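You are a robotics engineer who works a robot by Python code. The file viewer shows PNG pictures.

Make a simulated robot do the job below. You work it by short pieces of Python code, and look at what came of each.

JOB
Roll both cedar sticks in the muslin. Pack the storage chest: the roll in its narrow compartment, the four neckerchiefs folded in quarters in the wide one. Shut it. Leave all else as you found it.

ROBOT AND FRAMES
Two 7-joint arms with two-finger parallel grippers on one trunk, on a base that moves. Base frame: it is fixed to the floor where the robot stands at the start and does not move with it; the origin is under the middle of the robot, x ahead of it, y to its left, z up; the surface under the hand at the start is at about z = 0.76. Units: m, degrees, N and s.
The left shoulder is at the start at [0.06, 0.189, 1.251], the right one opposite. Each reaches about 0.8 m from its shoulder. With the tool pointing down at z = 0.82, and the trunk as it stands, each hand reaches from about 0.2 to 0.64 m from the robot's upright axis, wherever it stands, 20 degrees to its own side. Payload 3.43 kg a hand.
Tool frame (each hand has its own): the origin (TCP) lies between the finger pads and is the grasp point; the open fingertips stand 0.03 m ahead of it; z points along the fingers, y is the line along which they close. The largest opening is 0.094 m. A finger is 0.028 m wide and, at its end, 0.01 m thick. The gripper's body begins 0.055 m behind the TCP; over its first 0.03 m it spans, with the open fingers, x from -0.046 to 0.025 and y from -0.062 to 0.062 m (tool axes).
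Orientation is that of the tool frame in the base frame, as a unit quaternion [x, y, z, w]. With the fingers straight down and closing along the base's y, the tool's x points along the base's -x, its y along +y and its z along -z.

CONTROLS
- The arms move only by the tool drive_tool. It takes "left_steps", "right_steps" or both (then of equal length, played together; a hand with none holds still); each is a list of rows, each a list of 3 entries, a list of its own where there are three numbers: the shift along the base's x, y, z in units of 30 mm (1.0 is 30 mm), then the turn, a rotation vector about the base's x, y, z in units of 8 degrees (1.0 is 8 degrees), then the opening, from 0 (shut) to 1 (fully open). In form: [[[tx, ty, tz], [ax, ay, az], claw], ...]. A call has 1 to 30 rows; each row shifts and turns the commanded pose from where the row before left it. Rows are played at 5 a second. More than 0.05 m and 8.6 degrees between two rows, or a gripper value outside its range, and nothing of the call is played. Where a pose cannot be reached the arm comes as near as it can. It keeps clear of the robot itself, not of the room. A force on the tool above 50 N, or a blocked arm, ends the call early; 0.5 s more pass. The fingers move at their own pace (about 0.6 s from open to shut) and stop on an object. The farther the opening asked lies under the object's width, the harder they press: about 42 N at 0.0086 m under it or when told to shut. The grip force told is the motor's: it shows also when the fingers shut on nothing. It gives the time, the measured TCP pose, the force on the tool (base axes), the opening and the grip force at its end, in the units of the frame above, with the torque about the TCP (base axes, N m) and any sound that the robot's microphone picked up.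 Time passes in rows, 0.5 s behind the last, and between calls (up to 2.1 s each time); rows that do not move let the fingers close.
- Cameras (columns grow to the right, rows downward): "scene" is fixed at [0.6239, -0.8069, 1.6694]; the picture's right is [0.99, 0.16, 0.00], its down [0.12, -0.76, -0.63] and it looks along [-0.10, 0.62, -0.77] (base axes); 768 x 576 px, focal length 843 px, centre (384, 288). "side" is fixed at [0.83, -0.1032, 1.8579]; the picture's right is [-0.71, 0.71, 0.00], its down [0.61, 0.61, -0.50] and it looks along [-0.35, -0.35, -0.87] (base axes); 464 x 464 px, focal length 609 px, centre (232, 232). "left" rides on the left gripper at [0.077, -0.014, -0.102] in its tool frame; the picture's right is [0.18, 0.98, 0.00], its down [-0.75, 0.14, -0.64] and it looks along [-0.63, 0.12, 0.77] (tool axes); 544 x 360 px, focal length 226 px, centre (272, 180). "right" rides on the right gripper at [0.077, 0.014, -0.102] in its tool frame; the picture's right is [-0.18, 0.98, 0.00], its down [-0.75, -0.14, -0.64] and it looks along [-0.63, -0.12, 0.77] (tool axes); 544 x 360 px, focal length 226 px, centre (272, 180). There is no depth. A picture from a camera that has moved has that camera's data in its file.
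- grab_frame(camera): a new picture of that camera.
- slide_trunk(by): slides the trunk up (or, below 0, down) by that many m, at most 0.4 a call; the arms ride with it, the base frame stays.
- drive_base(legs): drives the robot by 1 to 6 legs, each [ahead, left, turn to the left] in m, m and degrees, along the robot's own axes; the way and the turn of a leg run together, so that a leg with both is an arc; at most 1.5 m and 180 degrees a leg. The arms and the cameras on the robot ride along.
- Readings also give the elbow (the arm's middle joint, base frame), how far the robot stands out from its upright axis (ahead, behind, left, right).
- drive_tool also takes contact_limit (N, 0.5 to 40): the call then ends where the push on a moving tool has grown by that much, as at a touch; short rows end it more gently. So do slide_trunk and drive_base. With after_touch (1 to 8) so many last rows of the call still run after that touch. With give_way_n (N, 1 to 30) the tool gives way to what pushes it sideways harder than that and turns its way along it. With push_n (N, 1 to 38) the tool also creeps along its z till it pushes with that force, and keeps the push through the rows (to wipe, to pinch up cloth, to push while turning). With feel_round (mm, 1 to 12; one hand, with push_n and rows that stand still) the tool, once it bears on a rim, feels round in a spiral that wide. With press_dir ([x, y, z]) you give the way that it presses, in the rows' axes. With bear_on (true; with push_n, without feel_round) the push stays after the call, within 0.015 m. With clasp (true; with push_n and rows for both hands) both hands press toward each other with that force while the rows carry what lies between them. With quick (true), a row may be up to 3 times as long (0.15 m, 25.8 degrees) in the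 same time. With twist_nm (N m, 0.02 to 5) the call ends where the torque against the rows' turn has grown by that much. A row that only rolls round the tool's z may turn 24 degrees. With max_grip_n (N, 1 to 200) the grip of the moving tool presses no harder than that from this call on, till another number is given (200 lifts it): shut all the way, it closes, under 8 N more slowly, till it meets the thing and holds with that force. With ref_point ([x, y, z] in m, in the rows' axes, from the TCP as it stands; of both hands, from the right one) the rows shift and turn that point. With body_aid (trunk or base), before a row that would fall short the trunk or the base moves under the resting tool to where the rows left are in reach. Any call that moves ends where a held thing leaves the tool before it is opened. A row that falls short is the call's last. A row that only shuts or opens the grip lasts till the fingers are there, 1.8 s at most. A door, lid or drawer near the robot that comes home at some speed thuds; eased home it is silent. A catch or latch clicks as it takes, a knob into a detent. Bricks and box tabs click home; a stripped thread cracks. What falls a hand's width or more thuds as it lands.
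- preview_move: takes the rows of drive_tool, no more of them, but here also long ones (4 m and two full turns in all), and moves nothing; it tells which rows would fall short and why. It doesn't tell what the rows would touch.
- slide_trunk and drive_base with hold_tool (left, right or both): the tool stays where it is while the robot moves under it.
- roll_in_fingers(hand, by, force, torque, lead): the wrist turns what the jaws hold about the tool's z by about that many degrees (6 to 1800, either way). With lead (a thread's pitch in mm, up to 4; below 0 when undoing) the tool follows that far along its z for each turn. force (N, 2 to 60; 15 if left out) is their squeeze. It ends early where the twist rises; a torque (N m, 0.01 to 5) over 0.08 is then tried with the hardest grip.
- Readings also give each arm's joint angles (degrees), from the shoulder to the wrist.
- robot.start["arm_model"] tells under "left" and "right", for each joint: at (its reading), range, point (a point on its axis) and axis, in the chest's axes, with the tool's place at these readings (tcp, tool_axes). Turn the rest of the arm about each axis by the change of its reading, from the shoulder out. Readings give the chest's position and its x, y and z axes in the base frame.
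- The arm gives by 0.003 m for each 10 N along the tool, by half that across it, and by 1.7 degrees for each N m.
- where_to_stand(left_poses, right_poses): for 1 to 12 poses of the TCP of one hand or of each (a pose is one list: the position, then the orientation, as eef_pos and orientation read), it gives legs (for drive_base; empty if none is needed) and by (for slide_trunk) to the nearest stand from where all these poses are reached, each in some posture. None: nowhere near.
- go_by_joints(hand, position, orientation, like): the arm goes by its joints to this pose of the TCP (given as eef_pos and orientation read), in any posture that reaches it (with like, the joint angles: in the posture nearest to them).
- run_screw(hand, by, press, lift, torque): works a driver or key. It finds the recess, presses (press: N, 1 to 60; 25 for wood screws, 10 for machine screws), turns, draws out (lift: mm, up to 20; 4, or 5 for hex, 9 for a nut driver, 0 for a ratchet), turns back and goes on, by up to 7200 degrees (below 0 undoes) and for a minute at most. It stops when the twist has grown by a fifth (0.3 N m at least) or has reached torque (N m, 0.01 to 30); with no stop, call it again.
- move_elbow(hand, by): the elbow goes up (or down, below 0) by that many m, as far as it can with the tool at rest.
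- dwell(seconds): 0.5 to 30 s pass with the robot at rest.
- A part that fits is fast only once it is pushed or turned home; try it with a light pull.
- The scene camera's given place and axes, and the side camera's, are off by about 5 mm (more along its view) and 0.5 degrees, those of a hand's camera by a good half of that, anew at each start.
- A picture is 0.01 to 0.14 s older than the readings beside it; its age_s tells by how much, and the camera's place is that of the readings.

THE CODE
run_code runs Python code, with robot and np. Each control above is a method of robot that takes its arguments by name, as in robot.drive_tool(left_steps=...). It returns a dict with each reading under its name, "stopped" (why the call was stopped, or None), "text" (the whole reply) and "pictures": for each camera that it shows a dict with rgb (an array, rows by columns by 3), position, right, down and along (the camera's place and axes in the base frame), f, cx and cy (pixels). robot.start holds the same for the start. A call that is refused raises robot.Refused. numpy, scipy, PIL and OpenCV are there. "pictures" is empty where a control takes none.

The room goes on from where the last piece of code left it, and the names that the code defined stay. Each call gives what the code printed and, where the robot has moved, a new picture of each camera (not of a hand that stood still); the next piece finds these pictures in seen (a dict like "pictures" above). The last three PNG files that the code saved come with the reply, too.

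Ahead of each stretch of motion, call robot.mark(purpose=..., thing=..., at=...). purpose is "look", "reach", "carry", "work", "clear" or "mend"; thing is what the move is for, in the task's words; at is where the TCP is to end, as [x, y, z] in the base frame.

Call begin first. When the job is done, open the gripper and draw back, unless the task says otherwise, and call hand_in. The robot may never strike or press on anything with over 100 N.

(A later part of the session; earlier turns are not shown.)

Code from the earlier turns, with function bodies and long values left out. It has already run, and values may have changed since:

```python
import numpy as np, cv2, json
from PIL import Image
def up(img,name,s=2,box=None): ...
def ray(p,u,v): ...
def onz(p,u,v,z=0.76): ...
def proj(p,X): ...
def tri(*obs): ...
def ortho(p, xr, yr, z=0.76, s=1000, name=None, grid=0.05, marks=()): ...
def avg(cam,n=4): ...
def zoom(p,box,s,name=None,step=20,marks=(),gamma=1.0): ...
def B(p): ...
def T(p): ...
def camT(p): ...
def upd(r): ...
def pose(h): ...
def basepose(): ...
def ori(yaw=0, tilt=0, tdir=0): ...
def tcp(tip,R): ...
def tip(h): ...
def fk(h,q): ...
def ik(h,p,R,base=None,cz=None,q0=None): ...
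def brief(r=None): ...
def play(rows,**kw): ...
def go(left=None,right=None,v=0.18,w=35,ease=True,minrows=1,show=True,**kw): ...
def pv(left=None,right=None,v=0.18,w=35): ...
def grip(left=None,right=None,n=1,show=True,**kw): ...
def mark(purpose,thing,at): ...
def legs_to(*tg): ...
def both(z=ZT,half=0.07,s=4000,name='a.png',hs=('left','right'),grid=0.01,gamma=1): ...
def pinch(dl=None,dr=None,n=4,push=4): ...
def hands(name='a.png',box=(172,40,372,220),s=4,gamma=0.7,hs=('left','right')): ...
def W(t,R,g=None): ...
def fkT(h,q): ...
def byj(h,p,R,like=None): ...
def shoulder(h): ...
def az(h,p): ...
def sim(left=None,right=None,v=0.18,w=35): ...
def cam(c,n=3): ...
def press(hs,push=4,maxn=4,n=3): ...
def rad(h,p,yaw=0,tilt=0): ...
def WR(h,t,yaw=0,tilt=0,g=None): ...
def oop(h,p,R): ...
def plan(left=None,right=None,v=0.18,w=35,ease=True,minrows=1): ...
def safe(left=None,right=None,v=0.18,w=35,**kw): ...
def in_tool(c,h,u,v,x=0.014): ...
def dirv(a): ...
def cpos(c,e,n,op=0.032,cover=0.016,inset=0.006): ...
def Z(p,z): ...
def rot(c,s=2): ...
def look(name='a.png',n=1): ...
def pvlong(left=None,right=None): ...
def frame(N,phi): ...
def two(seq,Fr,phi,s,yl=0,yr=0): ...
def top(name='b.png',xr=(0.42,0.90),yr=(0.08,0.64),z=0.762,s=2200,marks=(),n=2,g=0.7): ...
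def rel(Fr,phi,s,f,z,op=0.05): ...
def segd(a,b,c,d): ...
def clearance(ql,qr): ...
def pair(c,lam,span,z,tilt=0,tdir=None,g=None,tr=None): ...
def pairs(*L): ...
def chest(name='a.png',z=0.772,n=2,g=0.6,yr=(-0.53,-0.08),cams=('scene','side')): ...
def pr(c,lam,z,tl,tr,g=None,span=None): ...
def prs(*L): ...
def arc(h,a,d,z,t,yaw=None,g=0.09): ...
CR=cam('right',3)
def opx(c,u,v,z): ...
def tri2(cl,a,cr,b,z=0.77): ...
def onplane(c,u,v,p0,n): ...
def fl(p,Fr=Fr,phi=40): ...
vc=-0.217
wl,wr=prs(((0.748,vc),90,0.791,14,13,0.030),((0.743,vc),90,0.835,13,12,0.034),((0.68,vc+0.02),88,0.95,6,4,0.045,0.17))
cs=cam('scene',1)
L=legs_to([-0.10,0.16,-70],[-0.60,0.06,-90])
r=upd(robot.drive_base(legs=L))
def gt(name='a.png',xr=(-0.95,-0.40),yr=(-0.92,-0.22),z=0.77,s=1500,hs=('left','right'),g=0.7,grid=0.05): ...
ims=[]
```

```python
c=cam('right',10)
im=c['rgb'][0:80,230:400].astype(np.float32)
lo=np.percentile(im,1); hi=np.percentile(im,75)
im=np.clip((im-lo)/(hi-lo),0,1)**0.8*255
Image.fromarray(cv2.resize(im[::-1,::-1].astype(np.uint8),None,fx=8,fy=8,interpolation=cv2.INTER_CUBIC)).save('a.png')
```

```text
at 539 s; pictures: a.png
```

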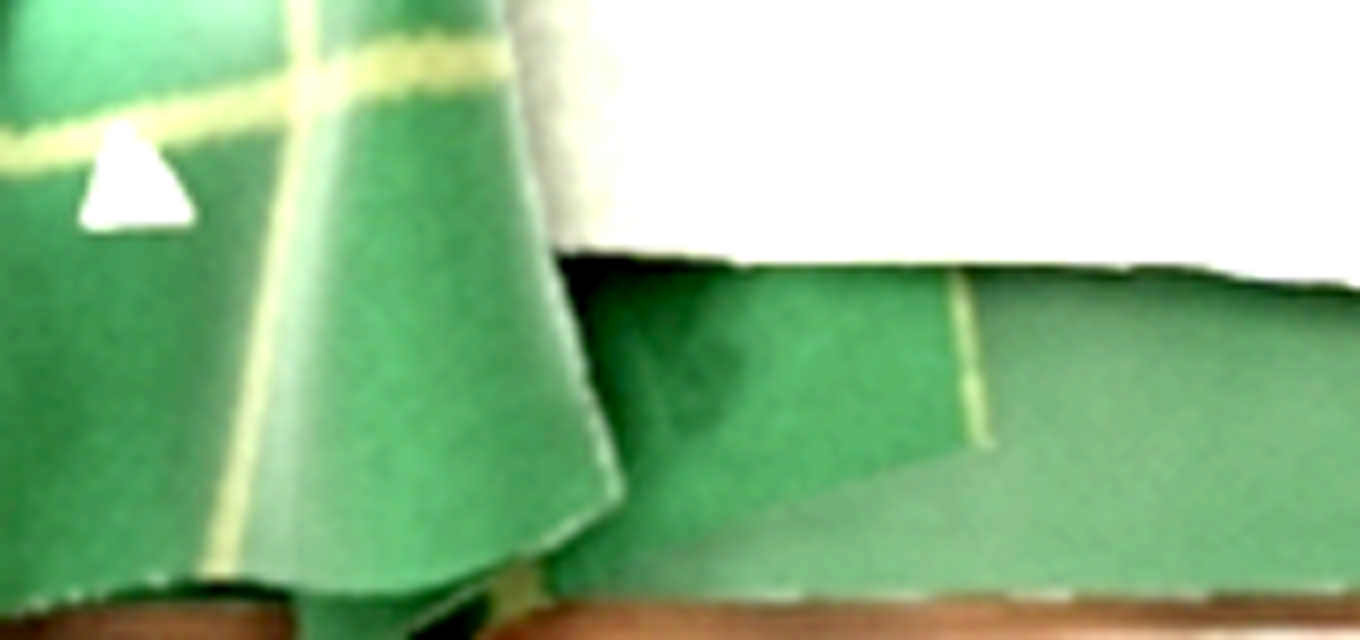

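```python
mark('reach','green neckerchief',[-0.56,-0.27,0.795])
safe([WR('left',[-0.561,-0.270,0.80],-90,0,0.05)],[WR('right',[-0.715,-0.29,0.85],-76,0,0.06)],v=0.12,show=False)
both(z=0.775,half=0.06,s=6000,gamma=0.5,hs=('left',),name='c.png')
r=go([WR('left',[-0.561,-0.270,0.763],-90,0,0.05)],None,v=0.04,contact_limit=3)
both(z=0.77,half=0.06,s=6000,gamma=0.5,hs=('left',))
hands('b.png',box=(122,0,422,220),s=3,gamma=0.5,hs=('left',))
```

```text
l tip [-0.5608 -0.2708  0.7632] z [ 0. -0. -1.] y [1. 0. 0.] w 0.05 g 0.0 F [-0.3  0.4  0.3] q [-28, 55, 46, 82, 2, -3, 25]
  r tip [-0.7156 -0.2894  0.8498] z [-0.  0. -1.] y [ 0.97  0.24 -0.  ] w 0.0588 g 0.1 F [-0.   0.1  0.2] q [-16, 33, 52, 91, 0, 3, 2]
  t 544.2 base [ -0.61    0.061 -89.8  ] cz 1.2421 stopped: None
  >> left joints allow a turn about the tool's z of: [360.0, -300.0]
at 544 s; pictures: scene, right, left, side, c.png, a.png, b.png
```

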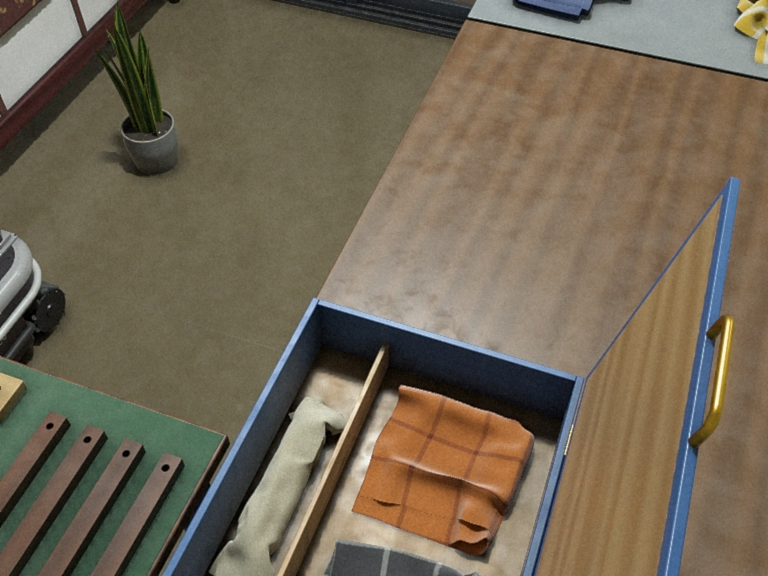

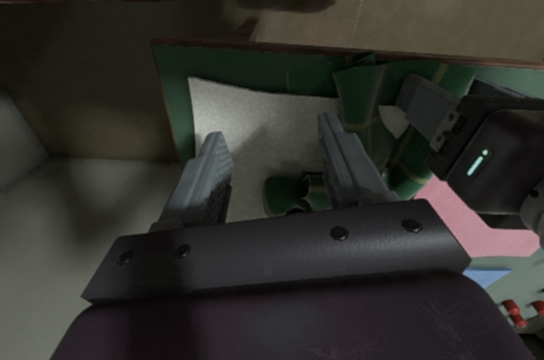

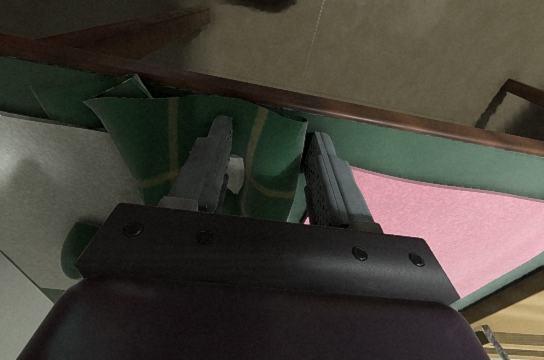

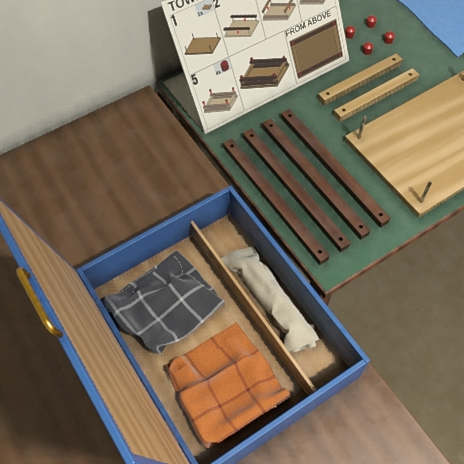

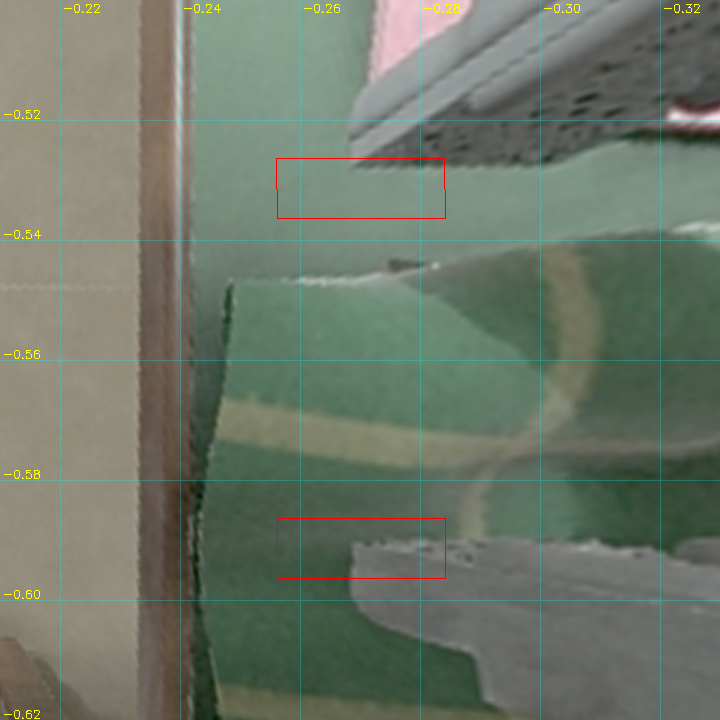

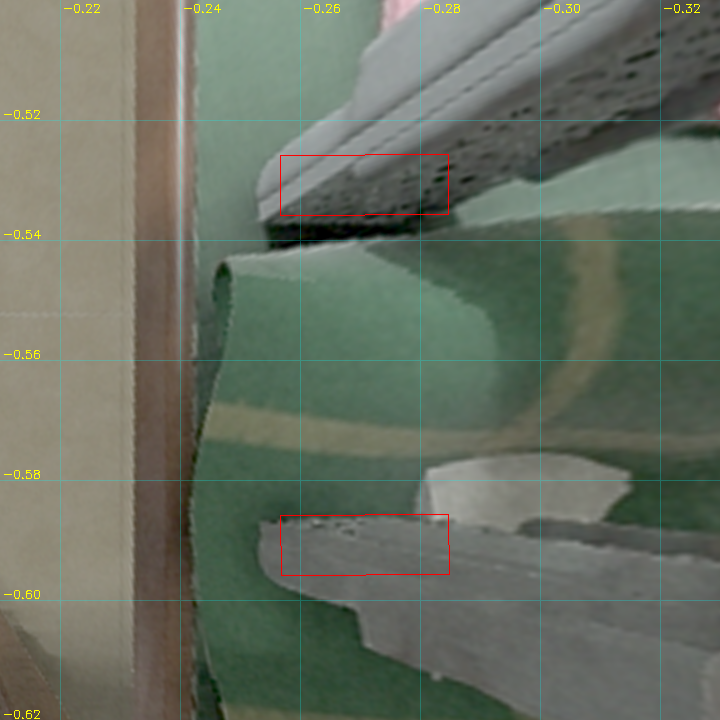

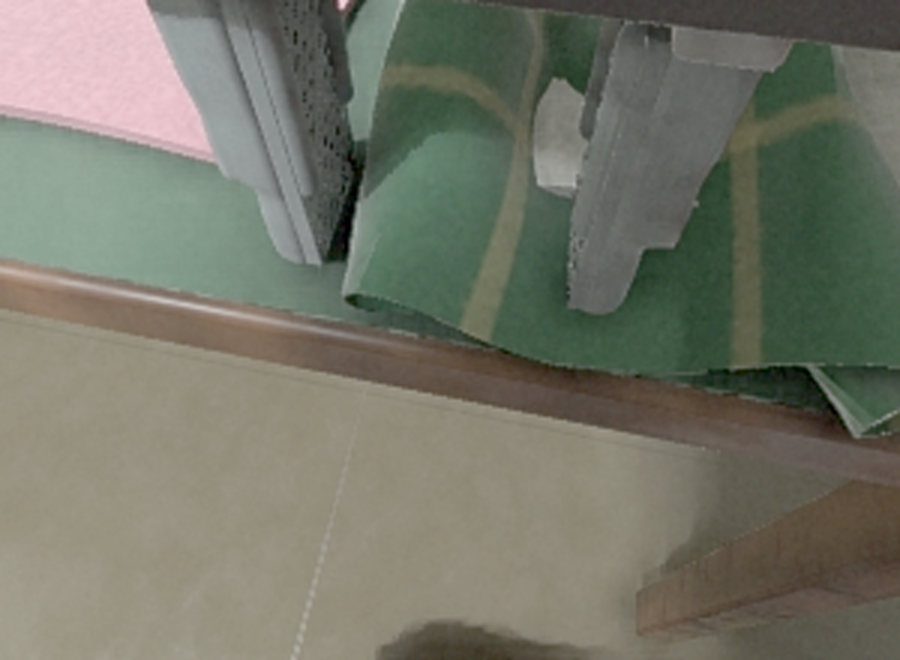

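```python
print(tip('left'),tip('right'),basepose())
```

```text
[-0.5608 -0.2708  0.7632] [-0.7156 -0.2894  0.8498] [ -0.6095   0.0608 -89.8   ]
at 544 s; pictures: none, as the robot has not moved
```

```python
gt('a.png',xr=(-0.85,-0.40),yr=(-0.72,-0.22),s=1800)
hands('b.png',box=(0,0,544,360),s=2)
both(z=0.763,half=0.08,s=4000,name='c.png',gamma=0.7)
```

```text
at 544 s; pictures: a.png, c.png
```

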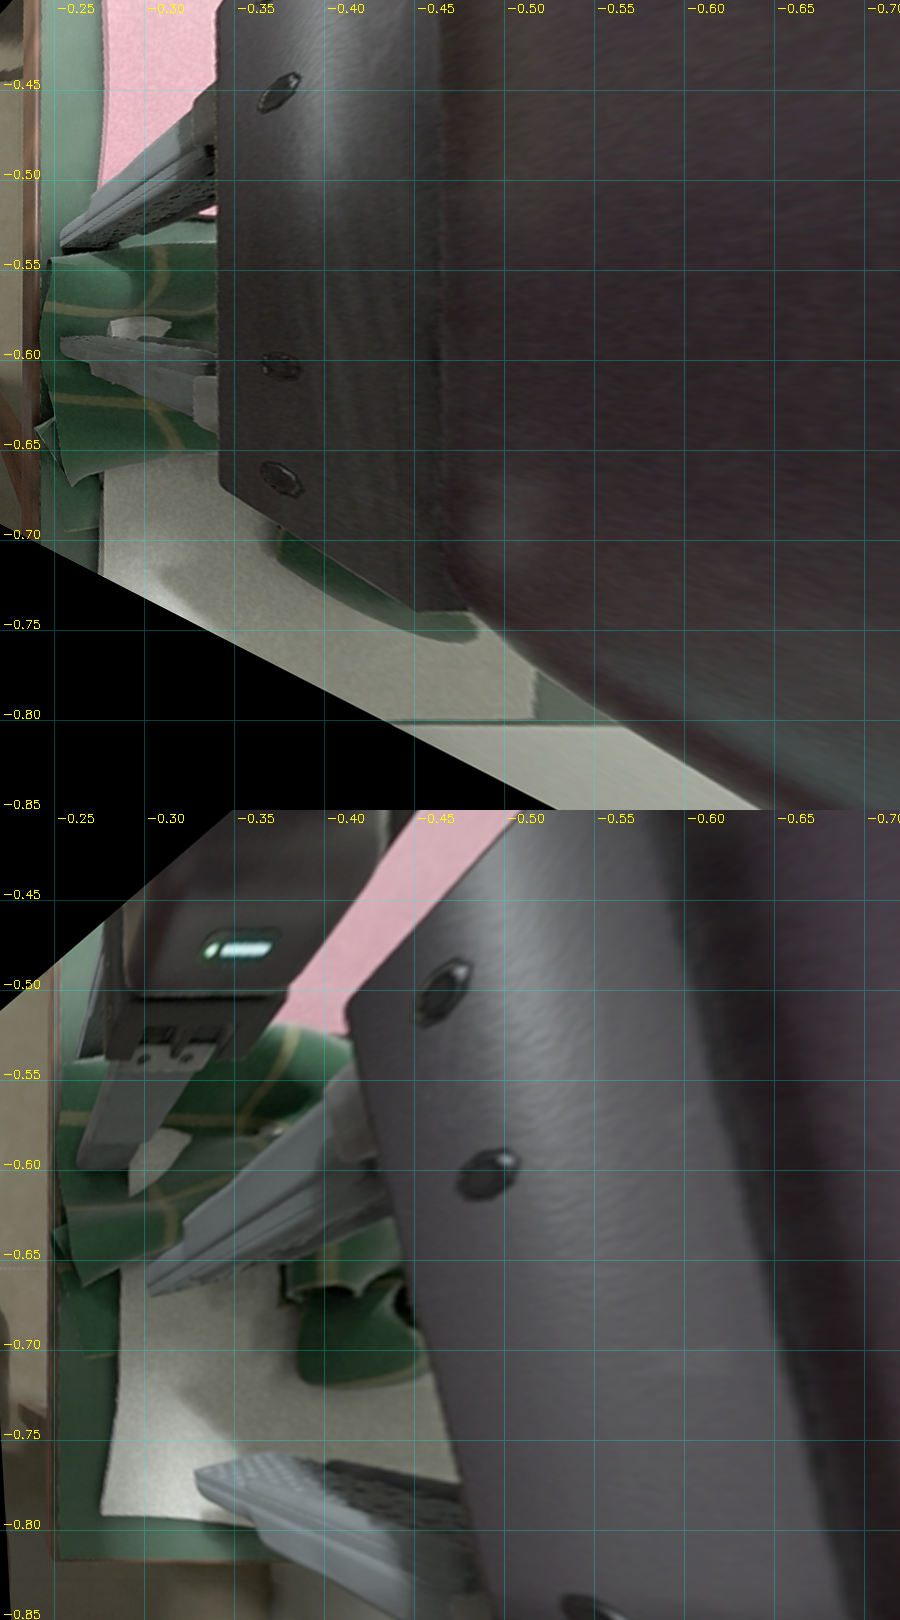

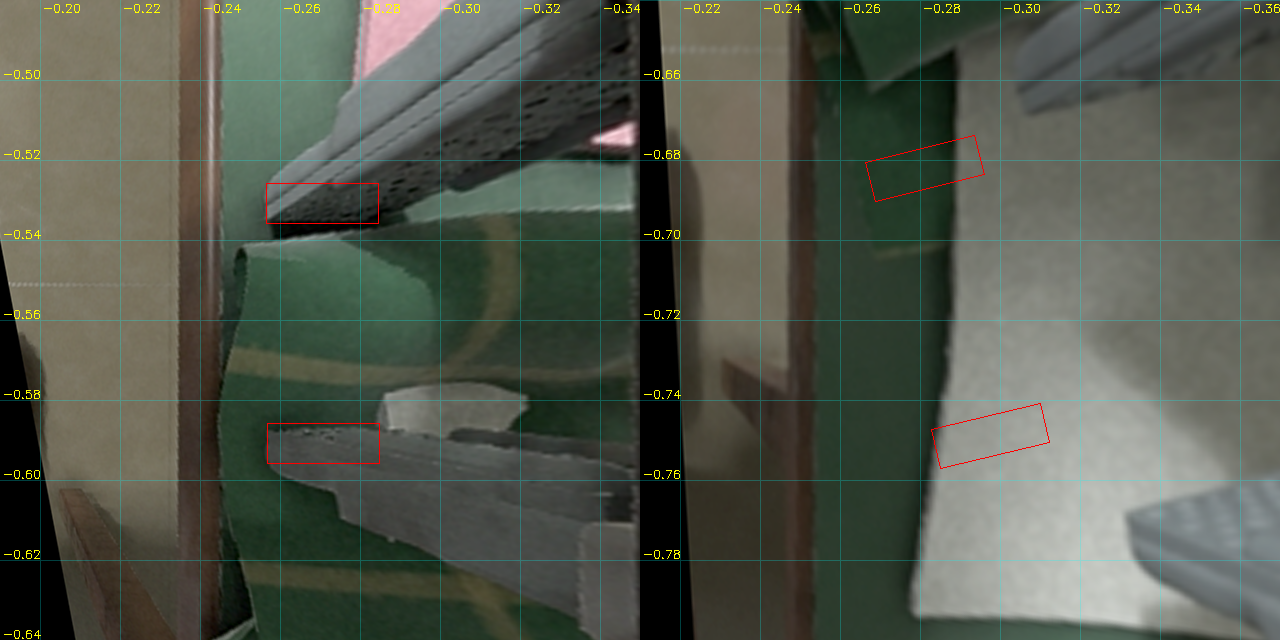

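```python
mark('reach','green neckerchief',(-0.561,-0.271,0.76))
press(['left'],push=6,maxn=2)
r=pinch(np.zeros(3),None,push=6)
hands('b.png',box=(122,20,422,240),s=3)
```

```text
press [np.float64(5.0)] [np.float64(0.7609)]
  l tip [-0.5608 -0.2701  0.7616] z [-0. -0. -1.] y [ 1. -0. -0.] w 0.0063 g 26.3 F [-0.6  0.8  6. ] q [-27, 55, 46, 81, 0, -3, 28]
  r tip [-0.7155 -0.2893  0.8499] z [ 0.  0. -1.] y [0.97 0.24 0.  ] w 0.0588 g 0.1 F [-0.   0.2  0.2] q [-16, 33, 52, 91, 0, 4, 2]
  t 547.3 base [ -0.61    0.061 -89.8  ] cz 1.2421 stopped: None
  >> left joints allow a turn about the tool's z of: [360.0, -300.0]
at 547 s; pictures: scene, left, side, b.png
```

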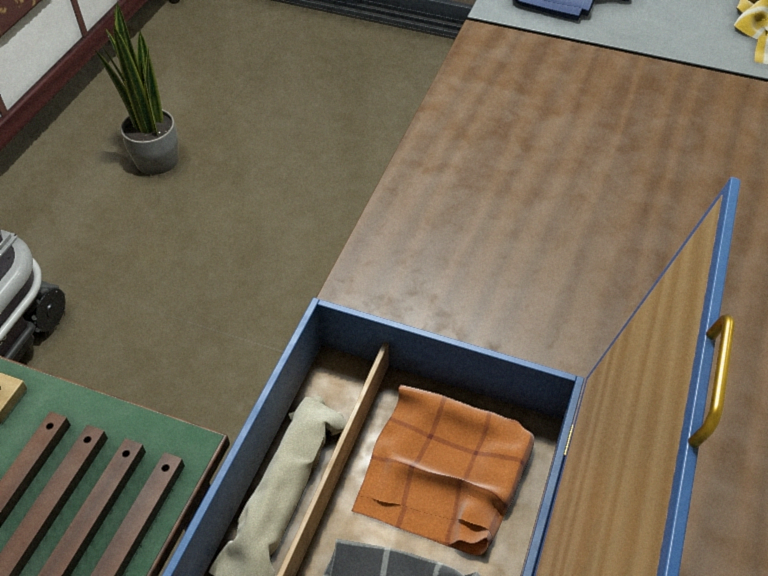

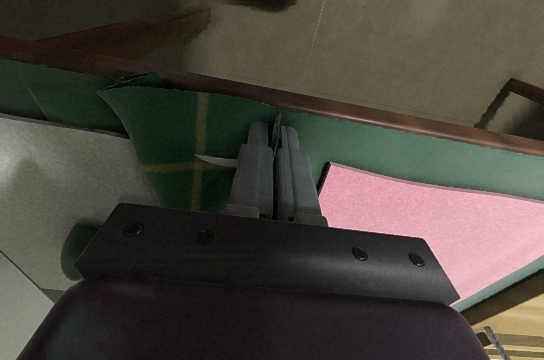

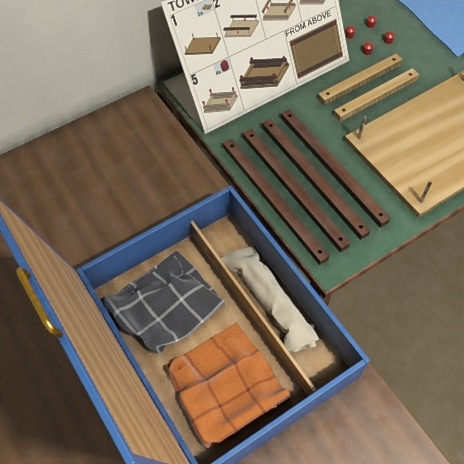

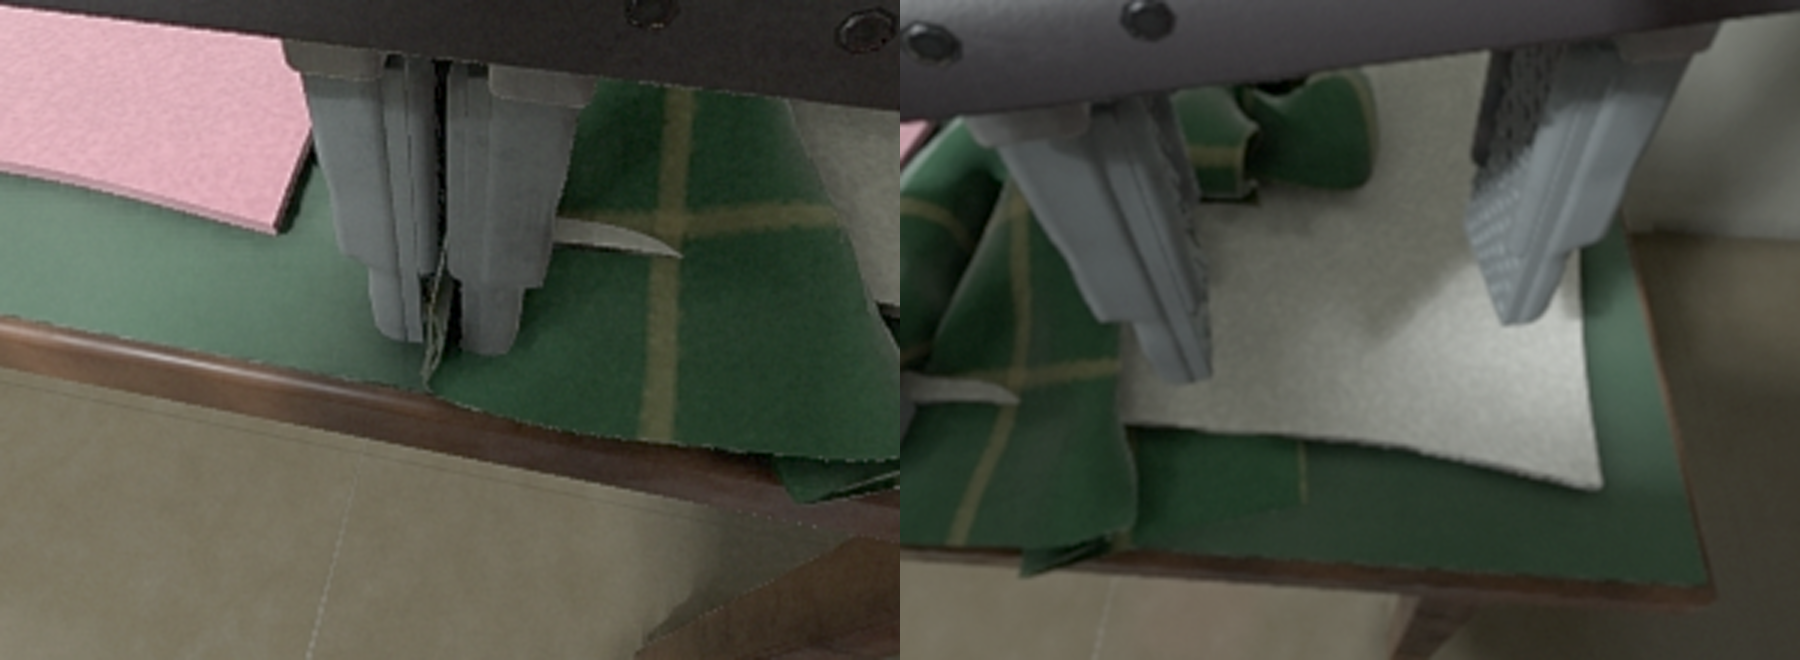

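```python
mark('work','green neckerchief',(-0.50,-0.275,0.815))
r=safe([WR('left',(-0.555,-0.272,0.785),-90,0,0.0),WR('left',(-0.495,-0.277,0.815),-90,0,0.0)],None,v=0.08)
hands('b.png',box=(72,20,472,240),s=2.4)
both(z=0.760,half=0.09,s=4000,name='c.png',gamma=0.6)
```

```text
l tip [-0.4939 -0.277   0.8125] z [ 0.    0.01 -1.  ] y [ 1. -0.  0.] w 0.0063 g 26.8 F [-0.4  0.4 -0.2] q [-15, 45, 46, 93, -1, -4, 15]
  r tip [-0.7153 -0.2895  0.8499] z [-0.  0. -1.] y [ 0.97  0.24 -0.  ] w 0.0588 g 0.0 F [0.1 0.1 0.1] q [-16, 33, 54, 90, 0, 4, 2]
  t 549.2 base [ -0.61    0.061 -89.8  ] cz 1.2459 stopped: None
  >> left joints allow a turn about the tool's z of: [350.0, -320.0]
at 549 s; pictures: scene, left, side, b.png, c.png
```

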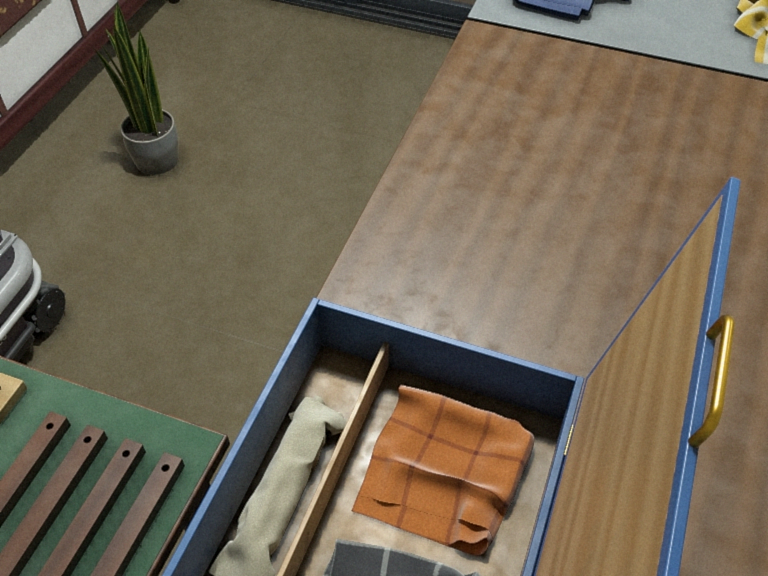

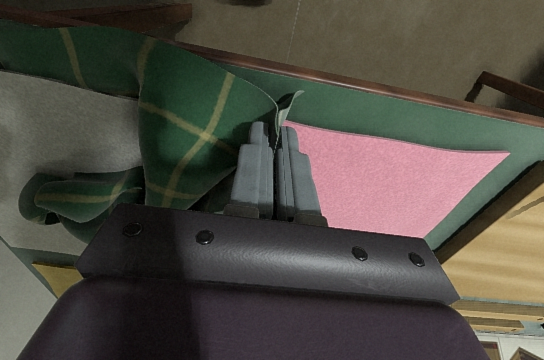

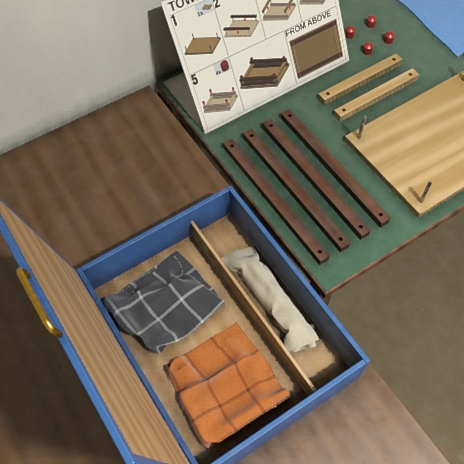

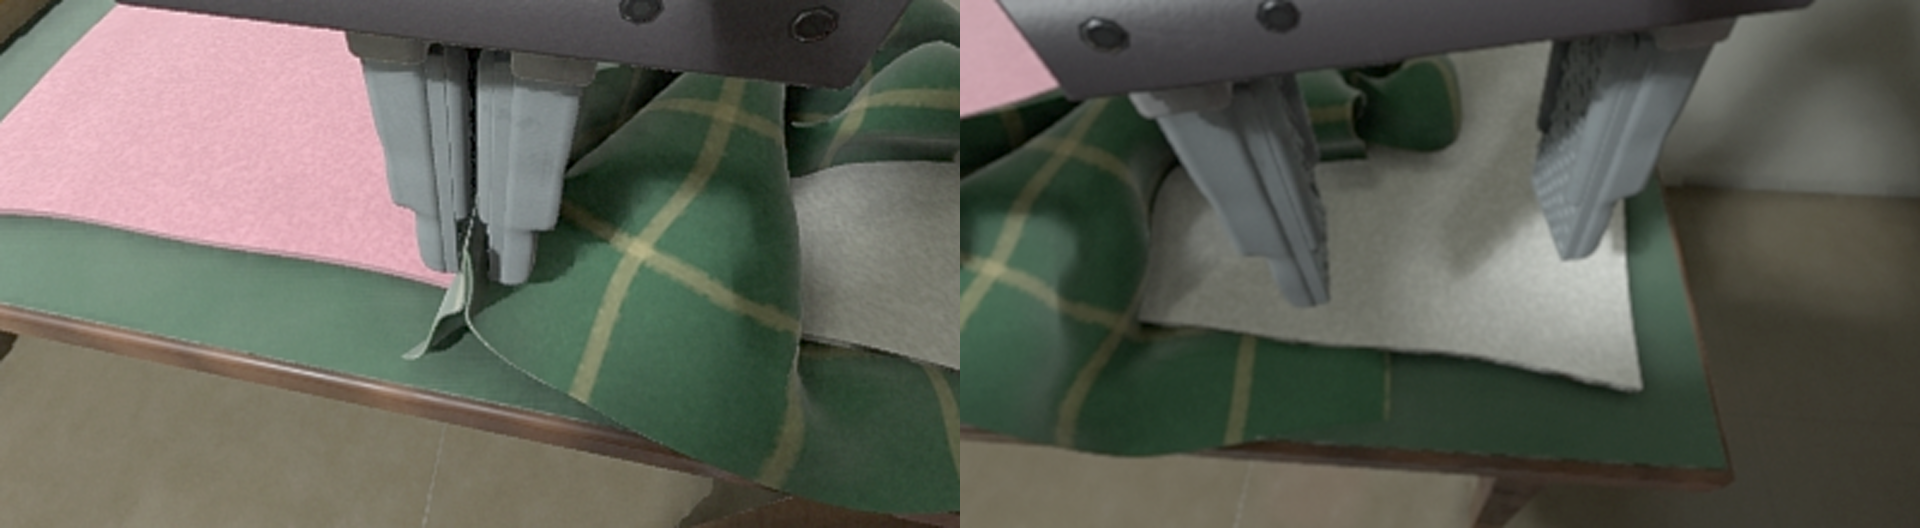

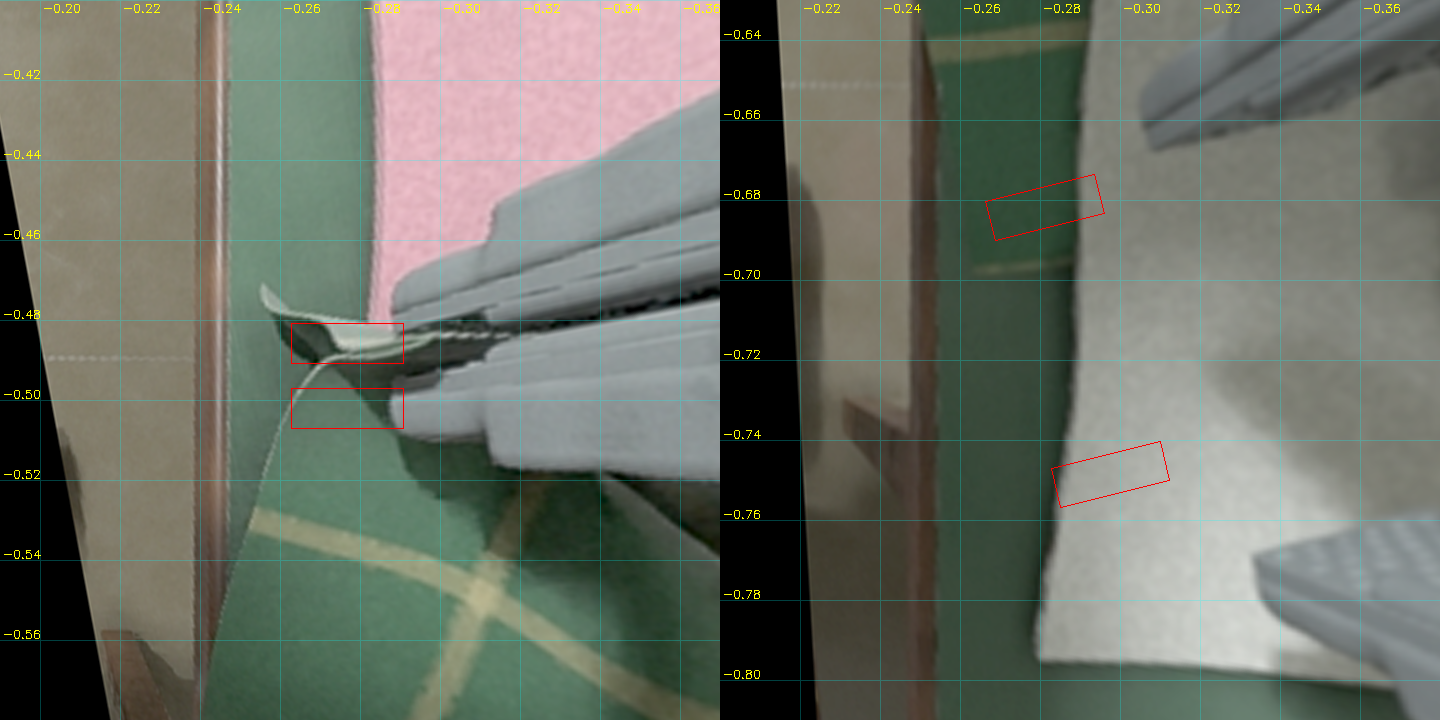

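```python
P=cpos((-0.698,-0.263),10,-80,0.042,0.024,0.011); print(P)
mark('reach','green neckerchief',(P[0],P[1],0.765))
r=safe(None,[WR('right',(P[0],P[1],0.788),-80,0,0.042)],v=0.12)
both(z=0.760,half=0.08,s=5000,name='c.png',gamma=0.55,hs=('right',))
```

```text
[-0.6647 -0.2673  0.    ]
  l tip [-0.4942 -0.277   0.8127] z [ 0.    0.01 -1.  ] y [ 1. -0.  0.] w 0.0063 g 26.2 F [-0.3  0.1 -0.2] q [-15, 45, 46, 93, 0, -3, 15]
  r tip [-0.665  -0.2671  0.788 ] z [ 0. -0. -1.] y [0.98 0.18 0.  ] w 0.0416 g 0.1 F [-0.   0.2  0.3] q [-27, 44, 58, 78, 8, 0, 9]
  t 550.8 base [ -0.61    0.061 -89.8  ] cz 1.2459 stopped: None
  >> right joints allow a turn about the tool's z of: [320.0, -350.0]
at 551 s; pictures: scene, right, side, c.png
```

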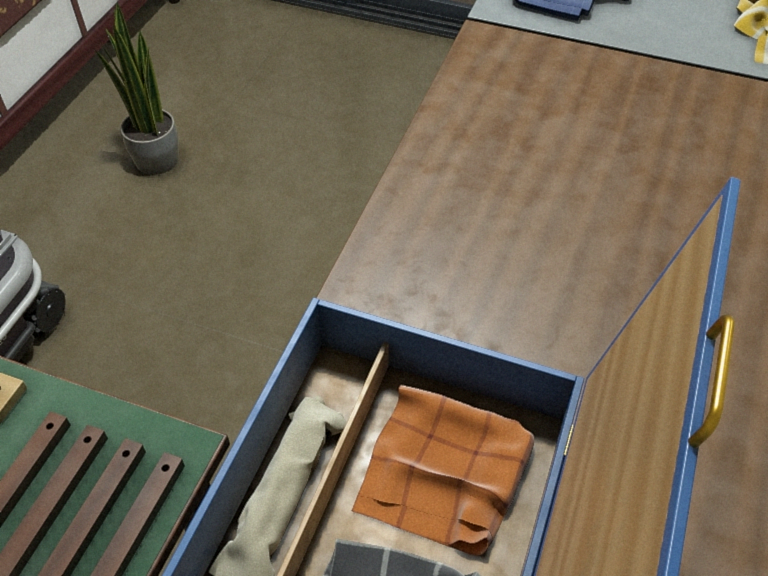

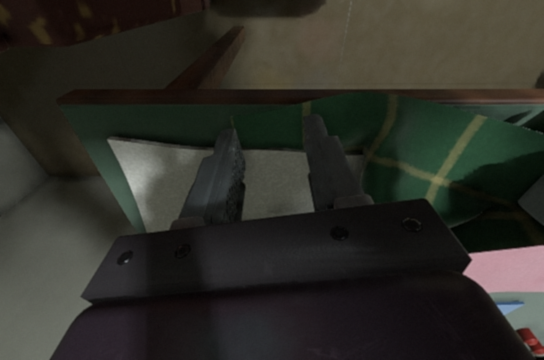

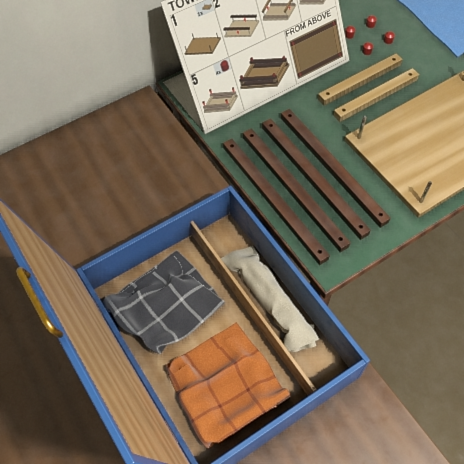

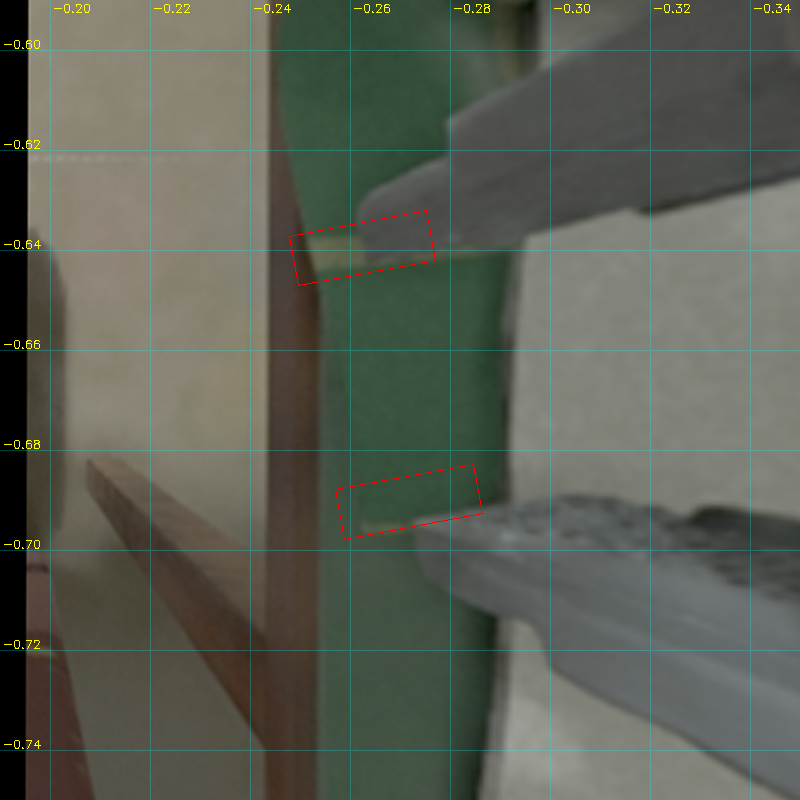

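```python
r=safe(None,[WR('right',(-0.6635,-0.2705,0.768),-80,0,0.042)],v=0.06,show=False)
press(['right'],push=10)
r=pinch(None,np.zeros(3),push=10)
hands('b.png',box=(122,20,422,240),s=3,gamma=0.55)
```

```text
press [np.float64(6.1)] [np.float64(0.7626)]
  l tip [-0.4942 -0.2767  0.8129] z [ 0.    0.01 -1.  ] y [ 1. -0.  0.] w 0.0063 g 26.4 F [-1.2  0.5 -0.4] q [-15, 45, 46, 93, 0, -3, 15]
  r tip [-0.6626 -0.2714  0.7626] z [ 0.   -0.01 -1.  ] y [0.99 0.17 0.  ] w 0.0023 g 12.2 F [-0.1 -0.3  9.4] q [-27, 50, 58, 72, 8, 0, 9]
  t 558.9 base [ -0.61    0.061 -89.8  ] cz 1.2461 stopped: None
  >> right joints allow a turn about the tool's z of: [320.0, -350.0]
at 559 s; pictures: scene, right, side, b.png
```

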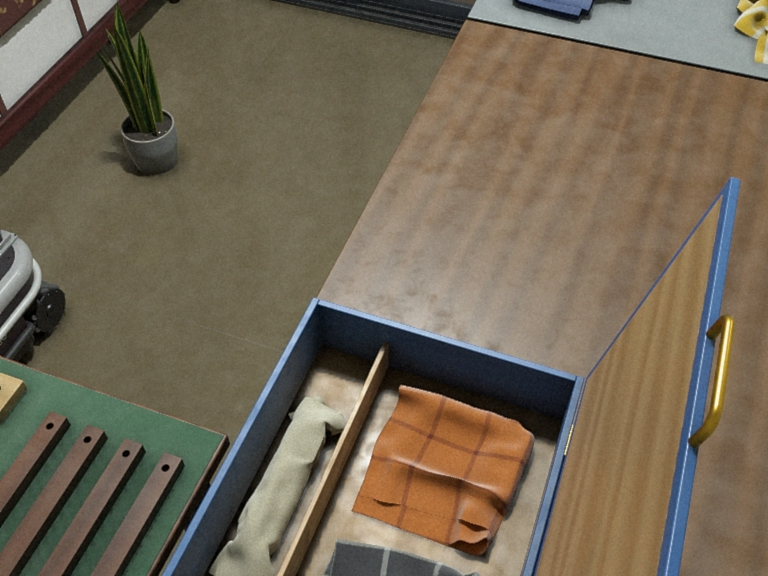

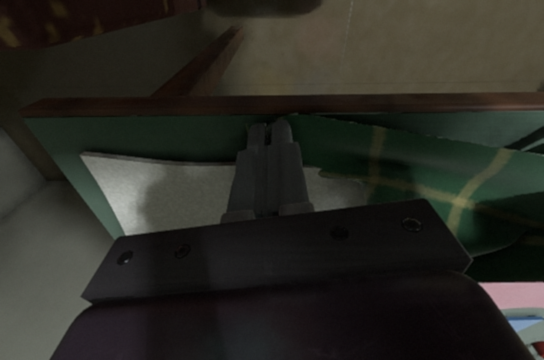

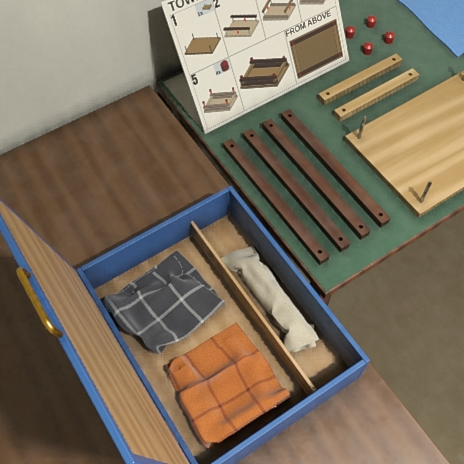

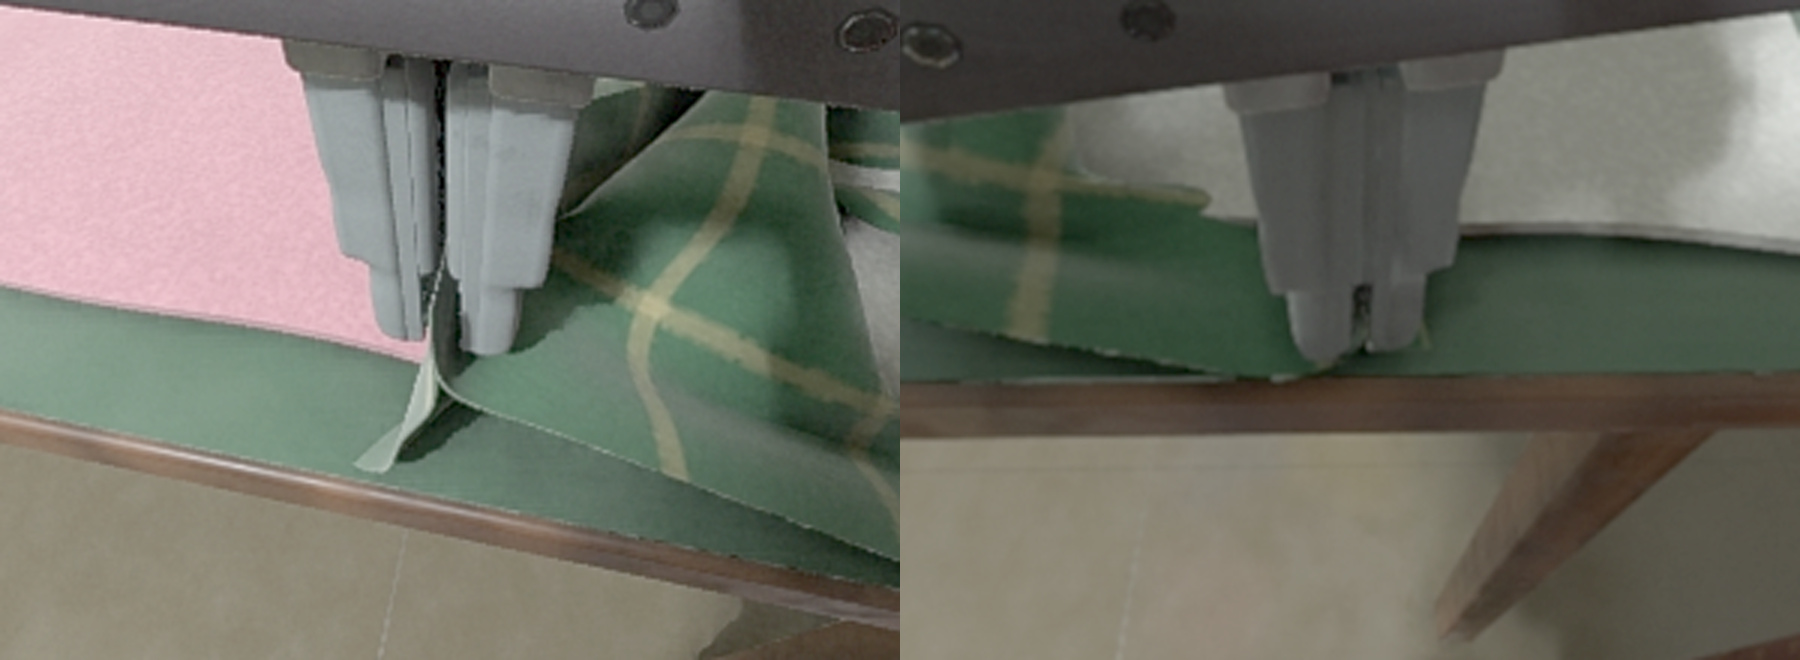

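```python
mark('carry','green neckerchief',(-0.59,-0.32,1.13))
wl=[WR('left',(-0.498,-0.282,0.83),-90,0,0.0),WR('left',(-0.505,-0.305,0.95),-90,2,0.0),WR('left',(-0.51,-0.32,1.13),-90,8,0.0)]
wr=[WR('right',(-0.662,-0.278,0.81),-82,0,0.0),WR('right',(-0.670,-0.305,0.95),-88,2,0.0),WR('right',(-0.675,-0.32,1.13),-90,8,0.0)]
r=safe(wl,wr,v=0.14)
hands('b.png',box=(0,0,544,360),s=1.8,gamma=0.6)
```

```text
l tip [-0.5102 -0.3208  1.13  ] z [-0.04 -0.13 -0.99] y [ 1.   -0.   -0.04] w 0.0063 g 25.7 F [-0.5  0.4 -0.5] q [-16, 0, 22, 116, 0, 34, 15]
  r tip [-0.676  -0.32    1.1267] z [ 0.05 -0.13 -0.99] y [1.   0.01 0.05] w 0.0023 g 12.2 F [0.2 0.1 0. ] q [-21, -4, 32, 108, 0, 37, 21]
  t 562.4 base [ -0.61    0.061 -89.8  ] cz 1.246 stopped: None
  >> left joints allow a turn about the tool's z of: [180.0, -150.0] | right joints allow a turn about the tool's z of: [150.0, -190.0]
at 563 s; pictures: scene, right, left, side, b.png
```

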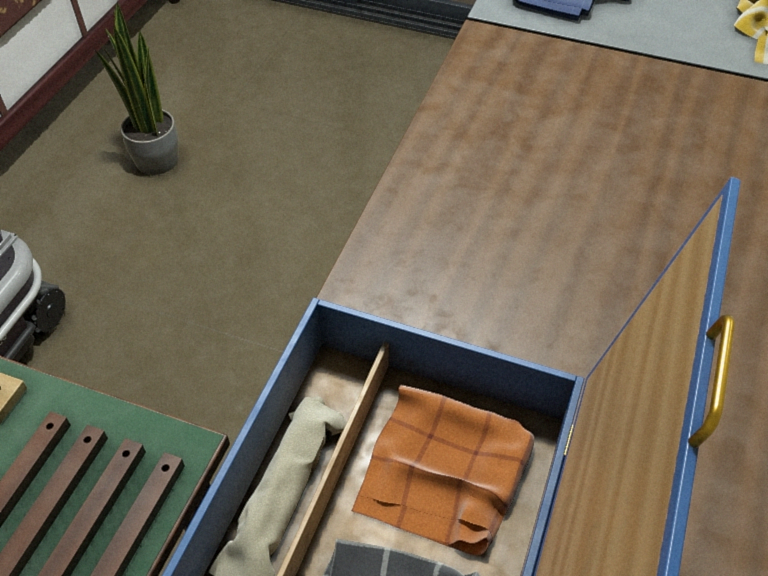

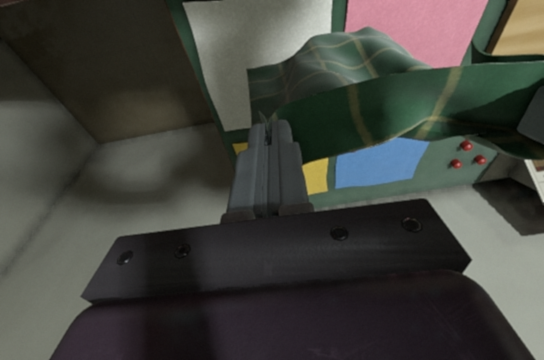

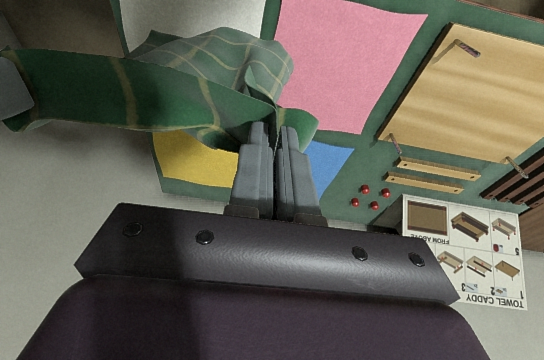

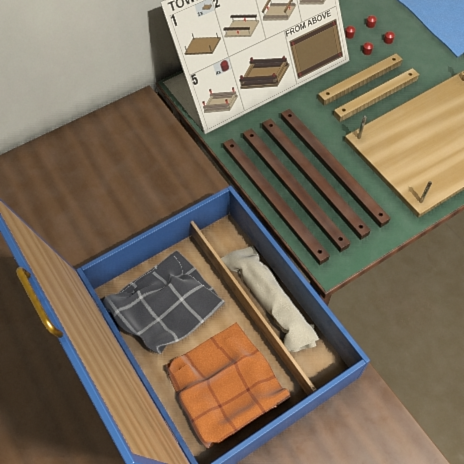

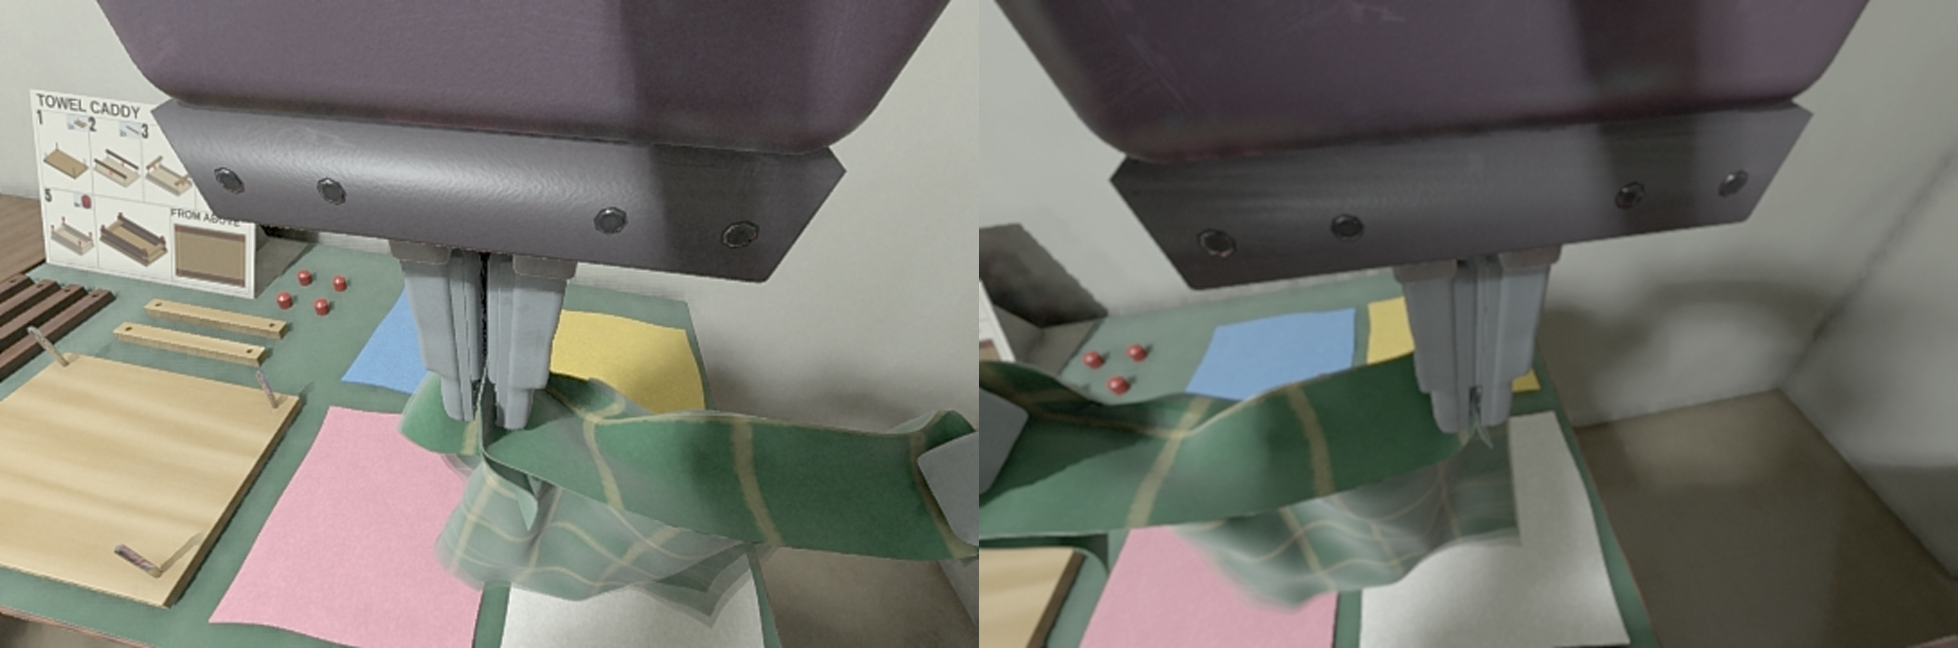

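```python
gt('a.png',xr=(-0.85,-0.30),yr=(-0.92,-0.22),s=1200)
hands('b.png',box=(100,0,444,220),s=3,gamma=0.6)
```

```text
at 565 s; pictures: a.png
```

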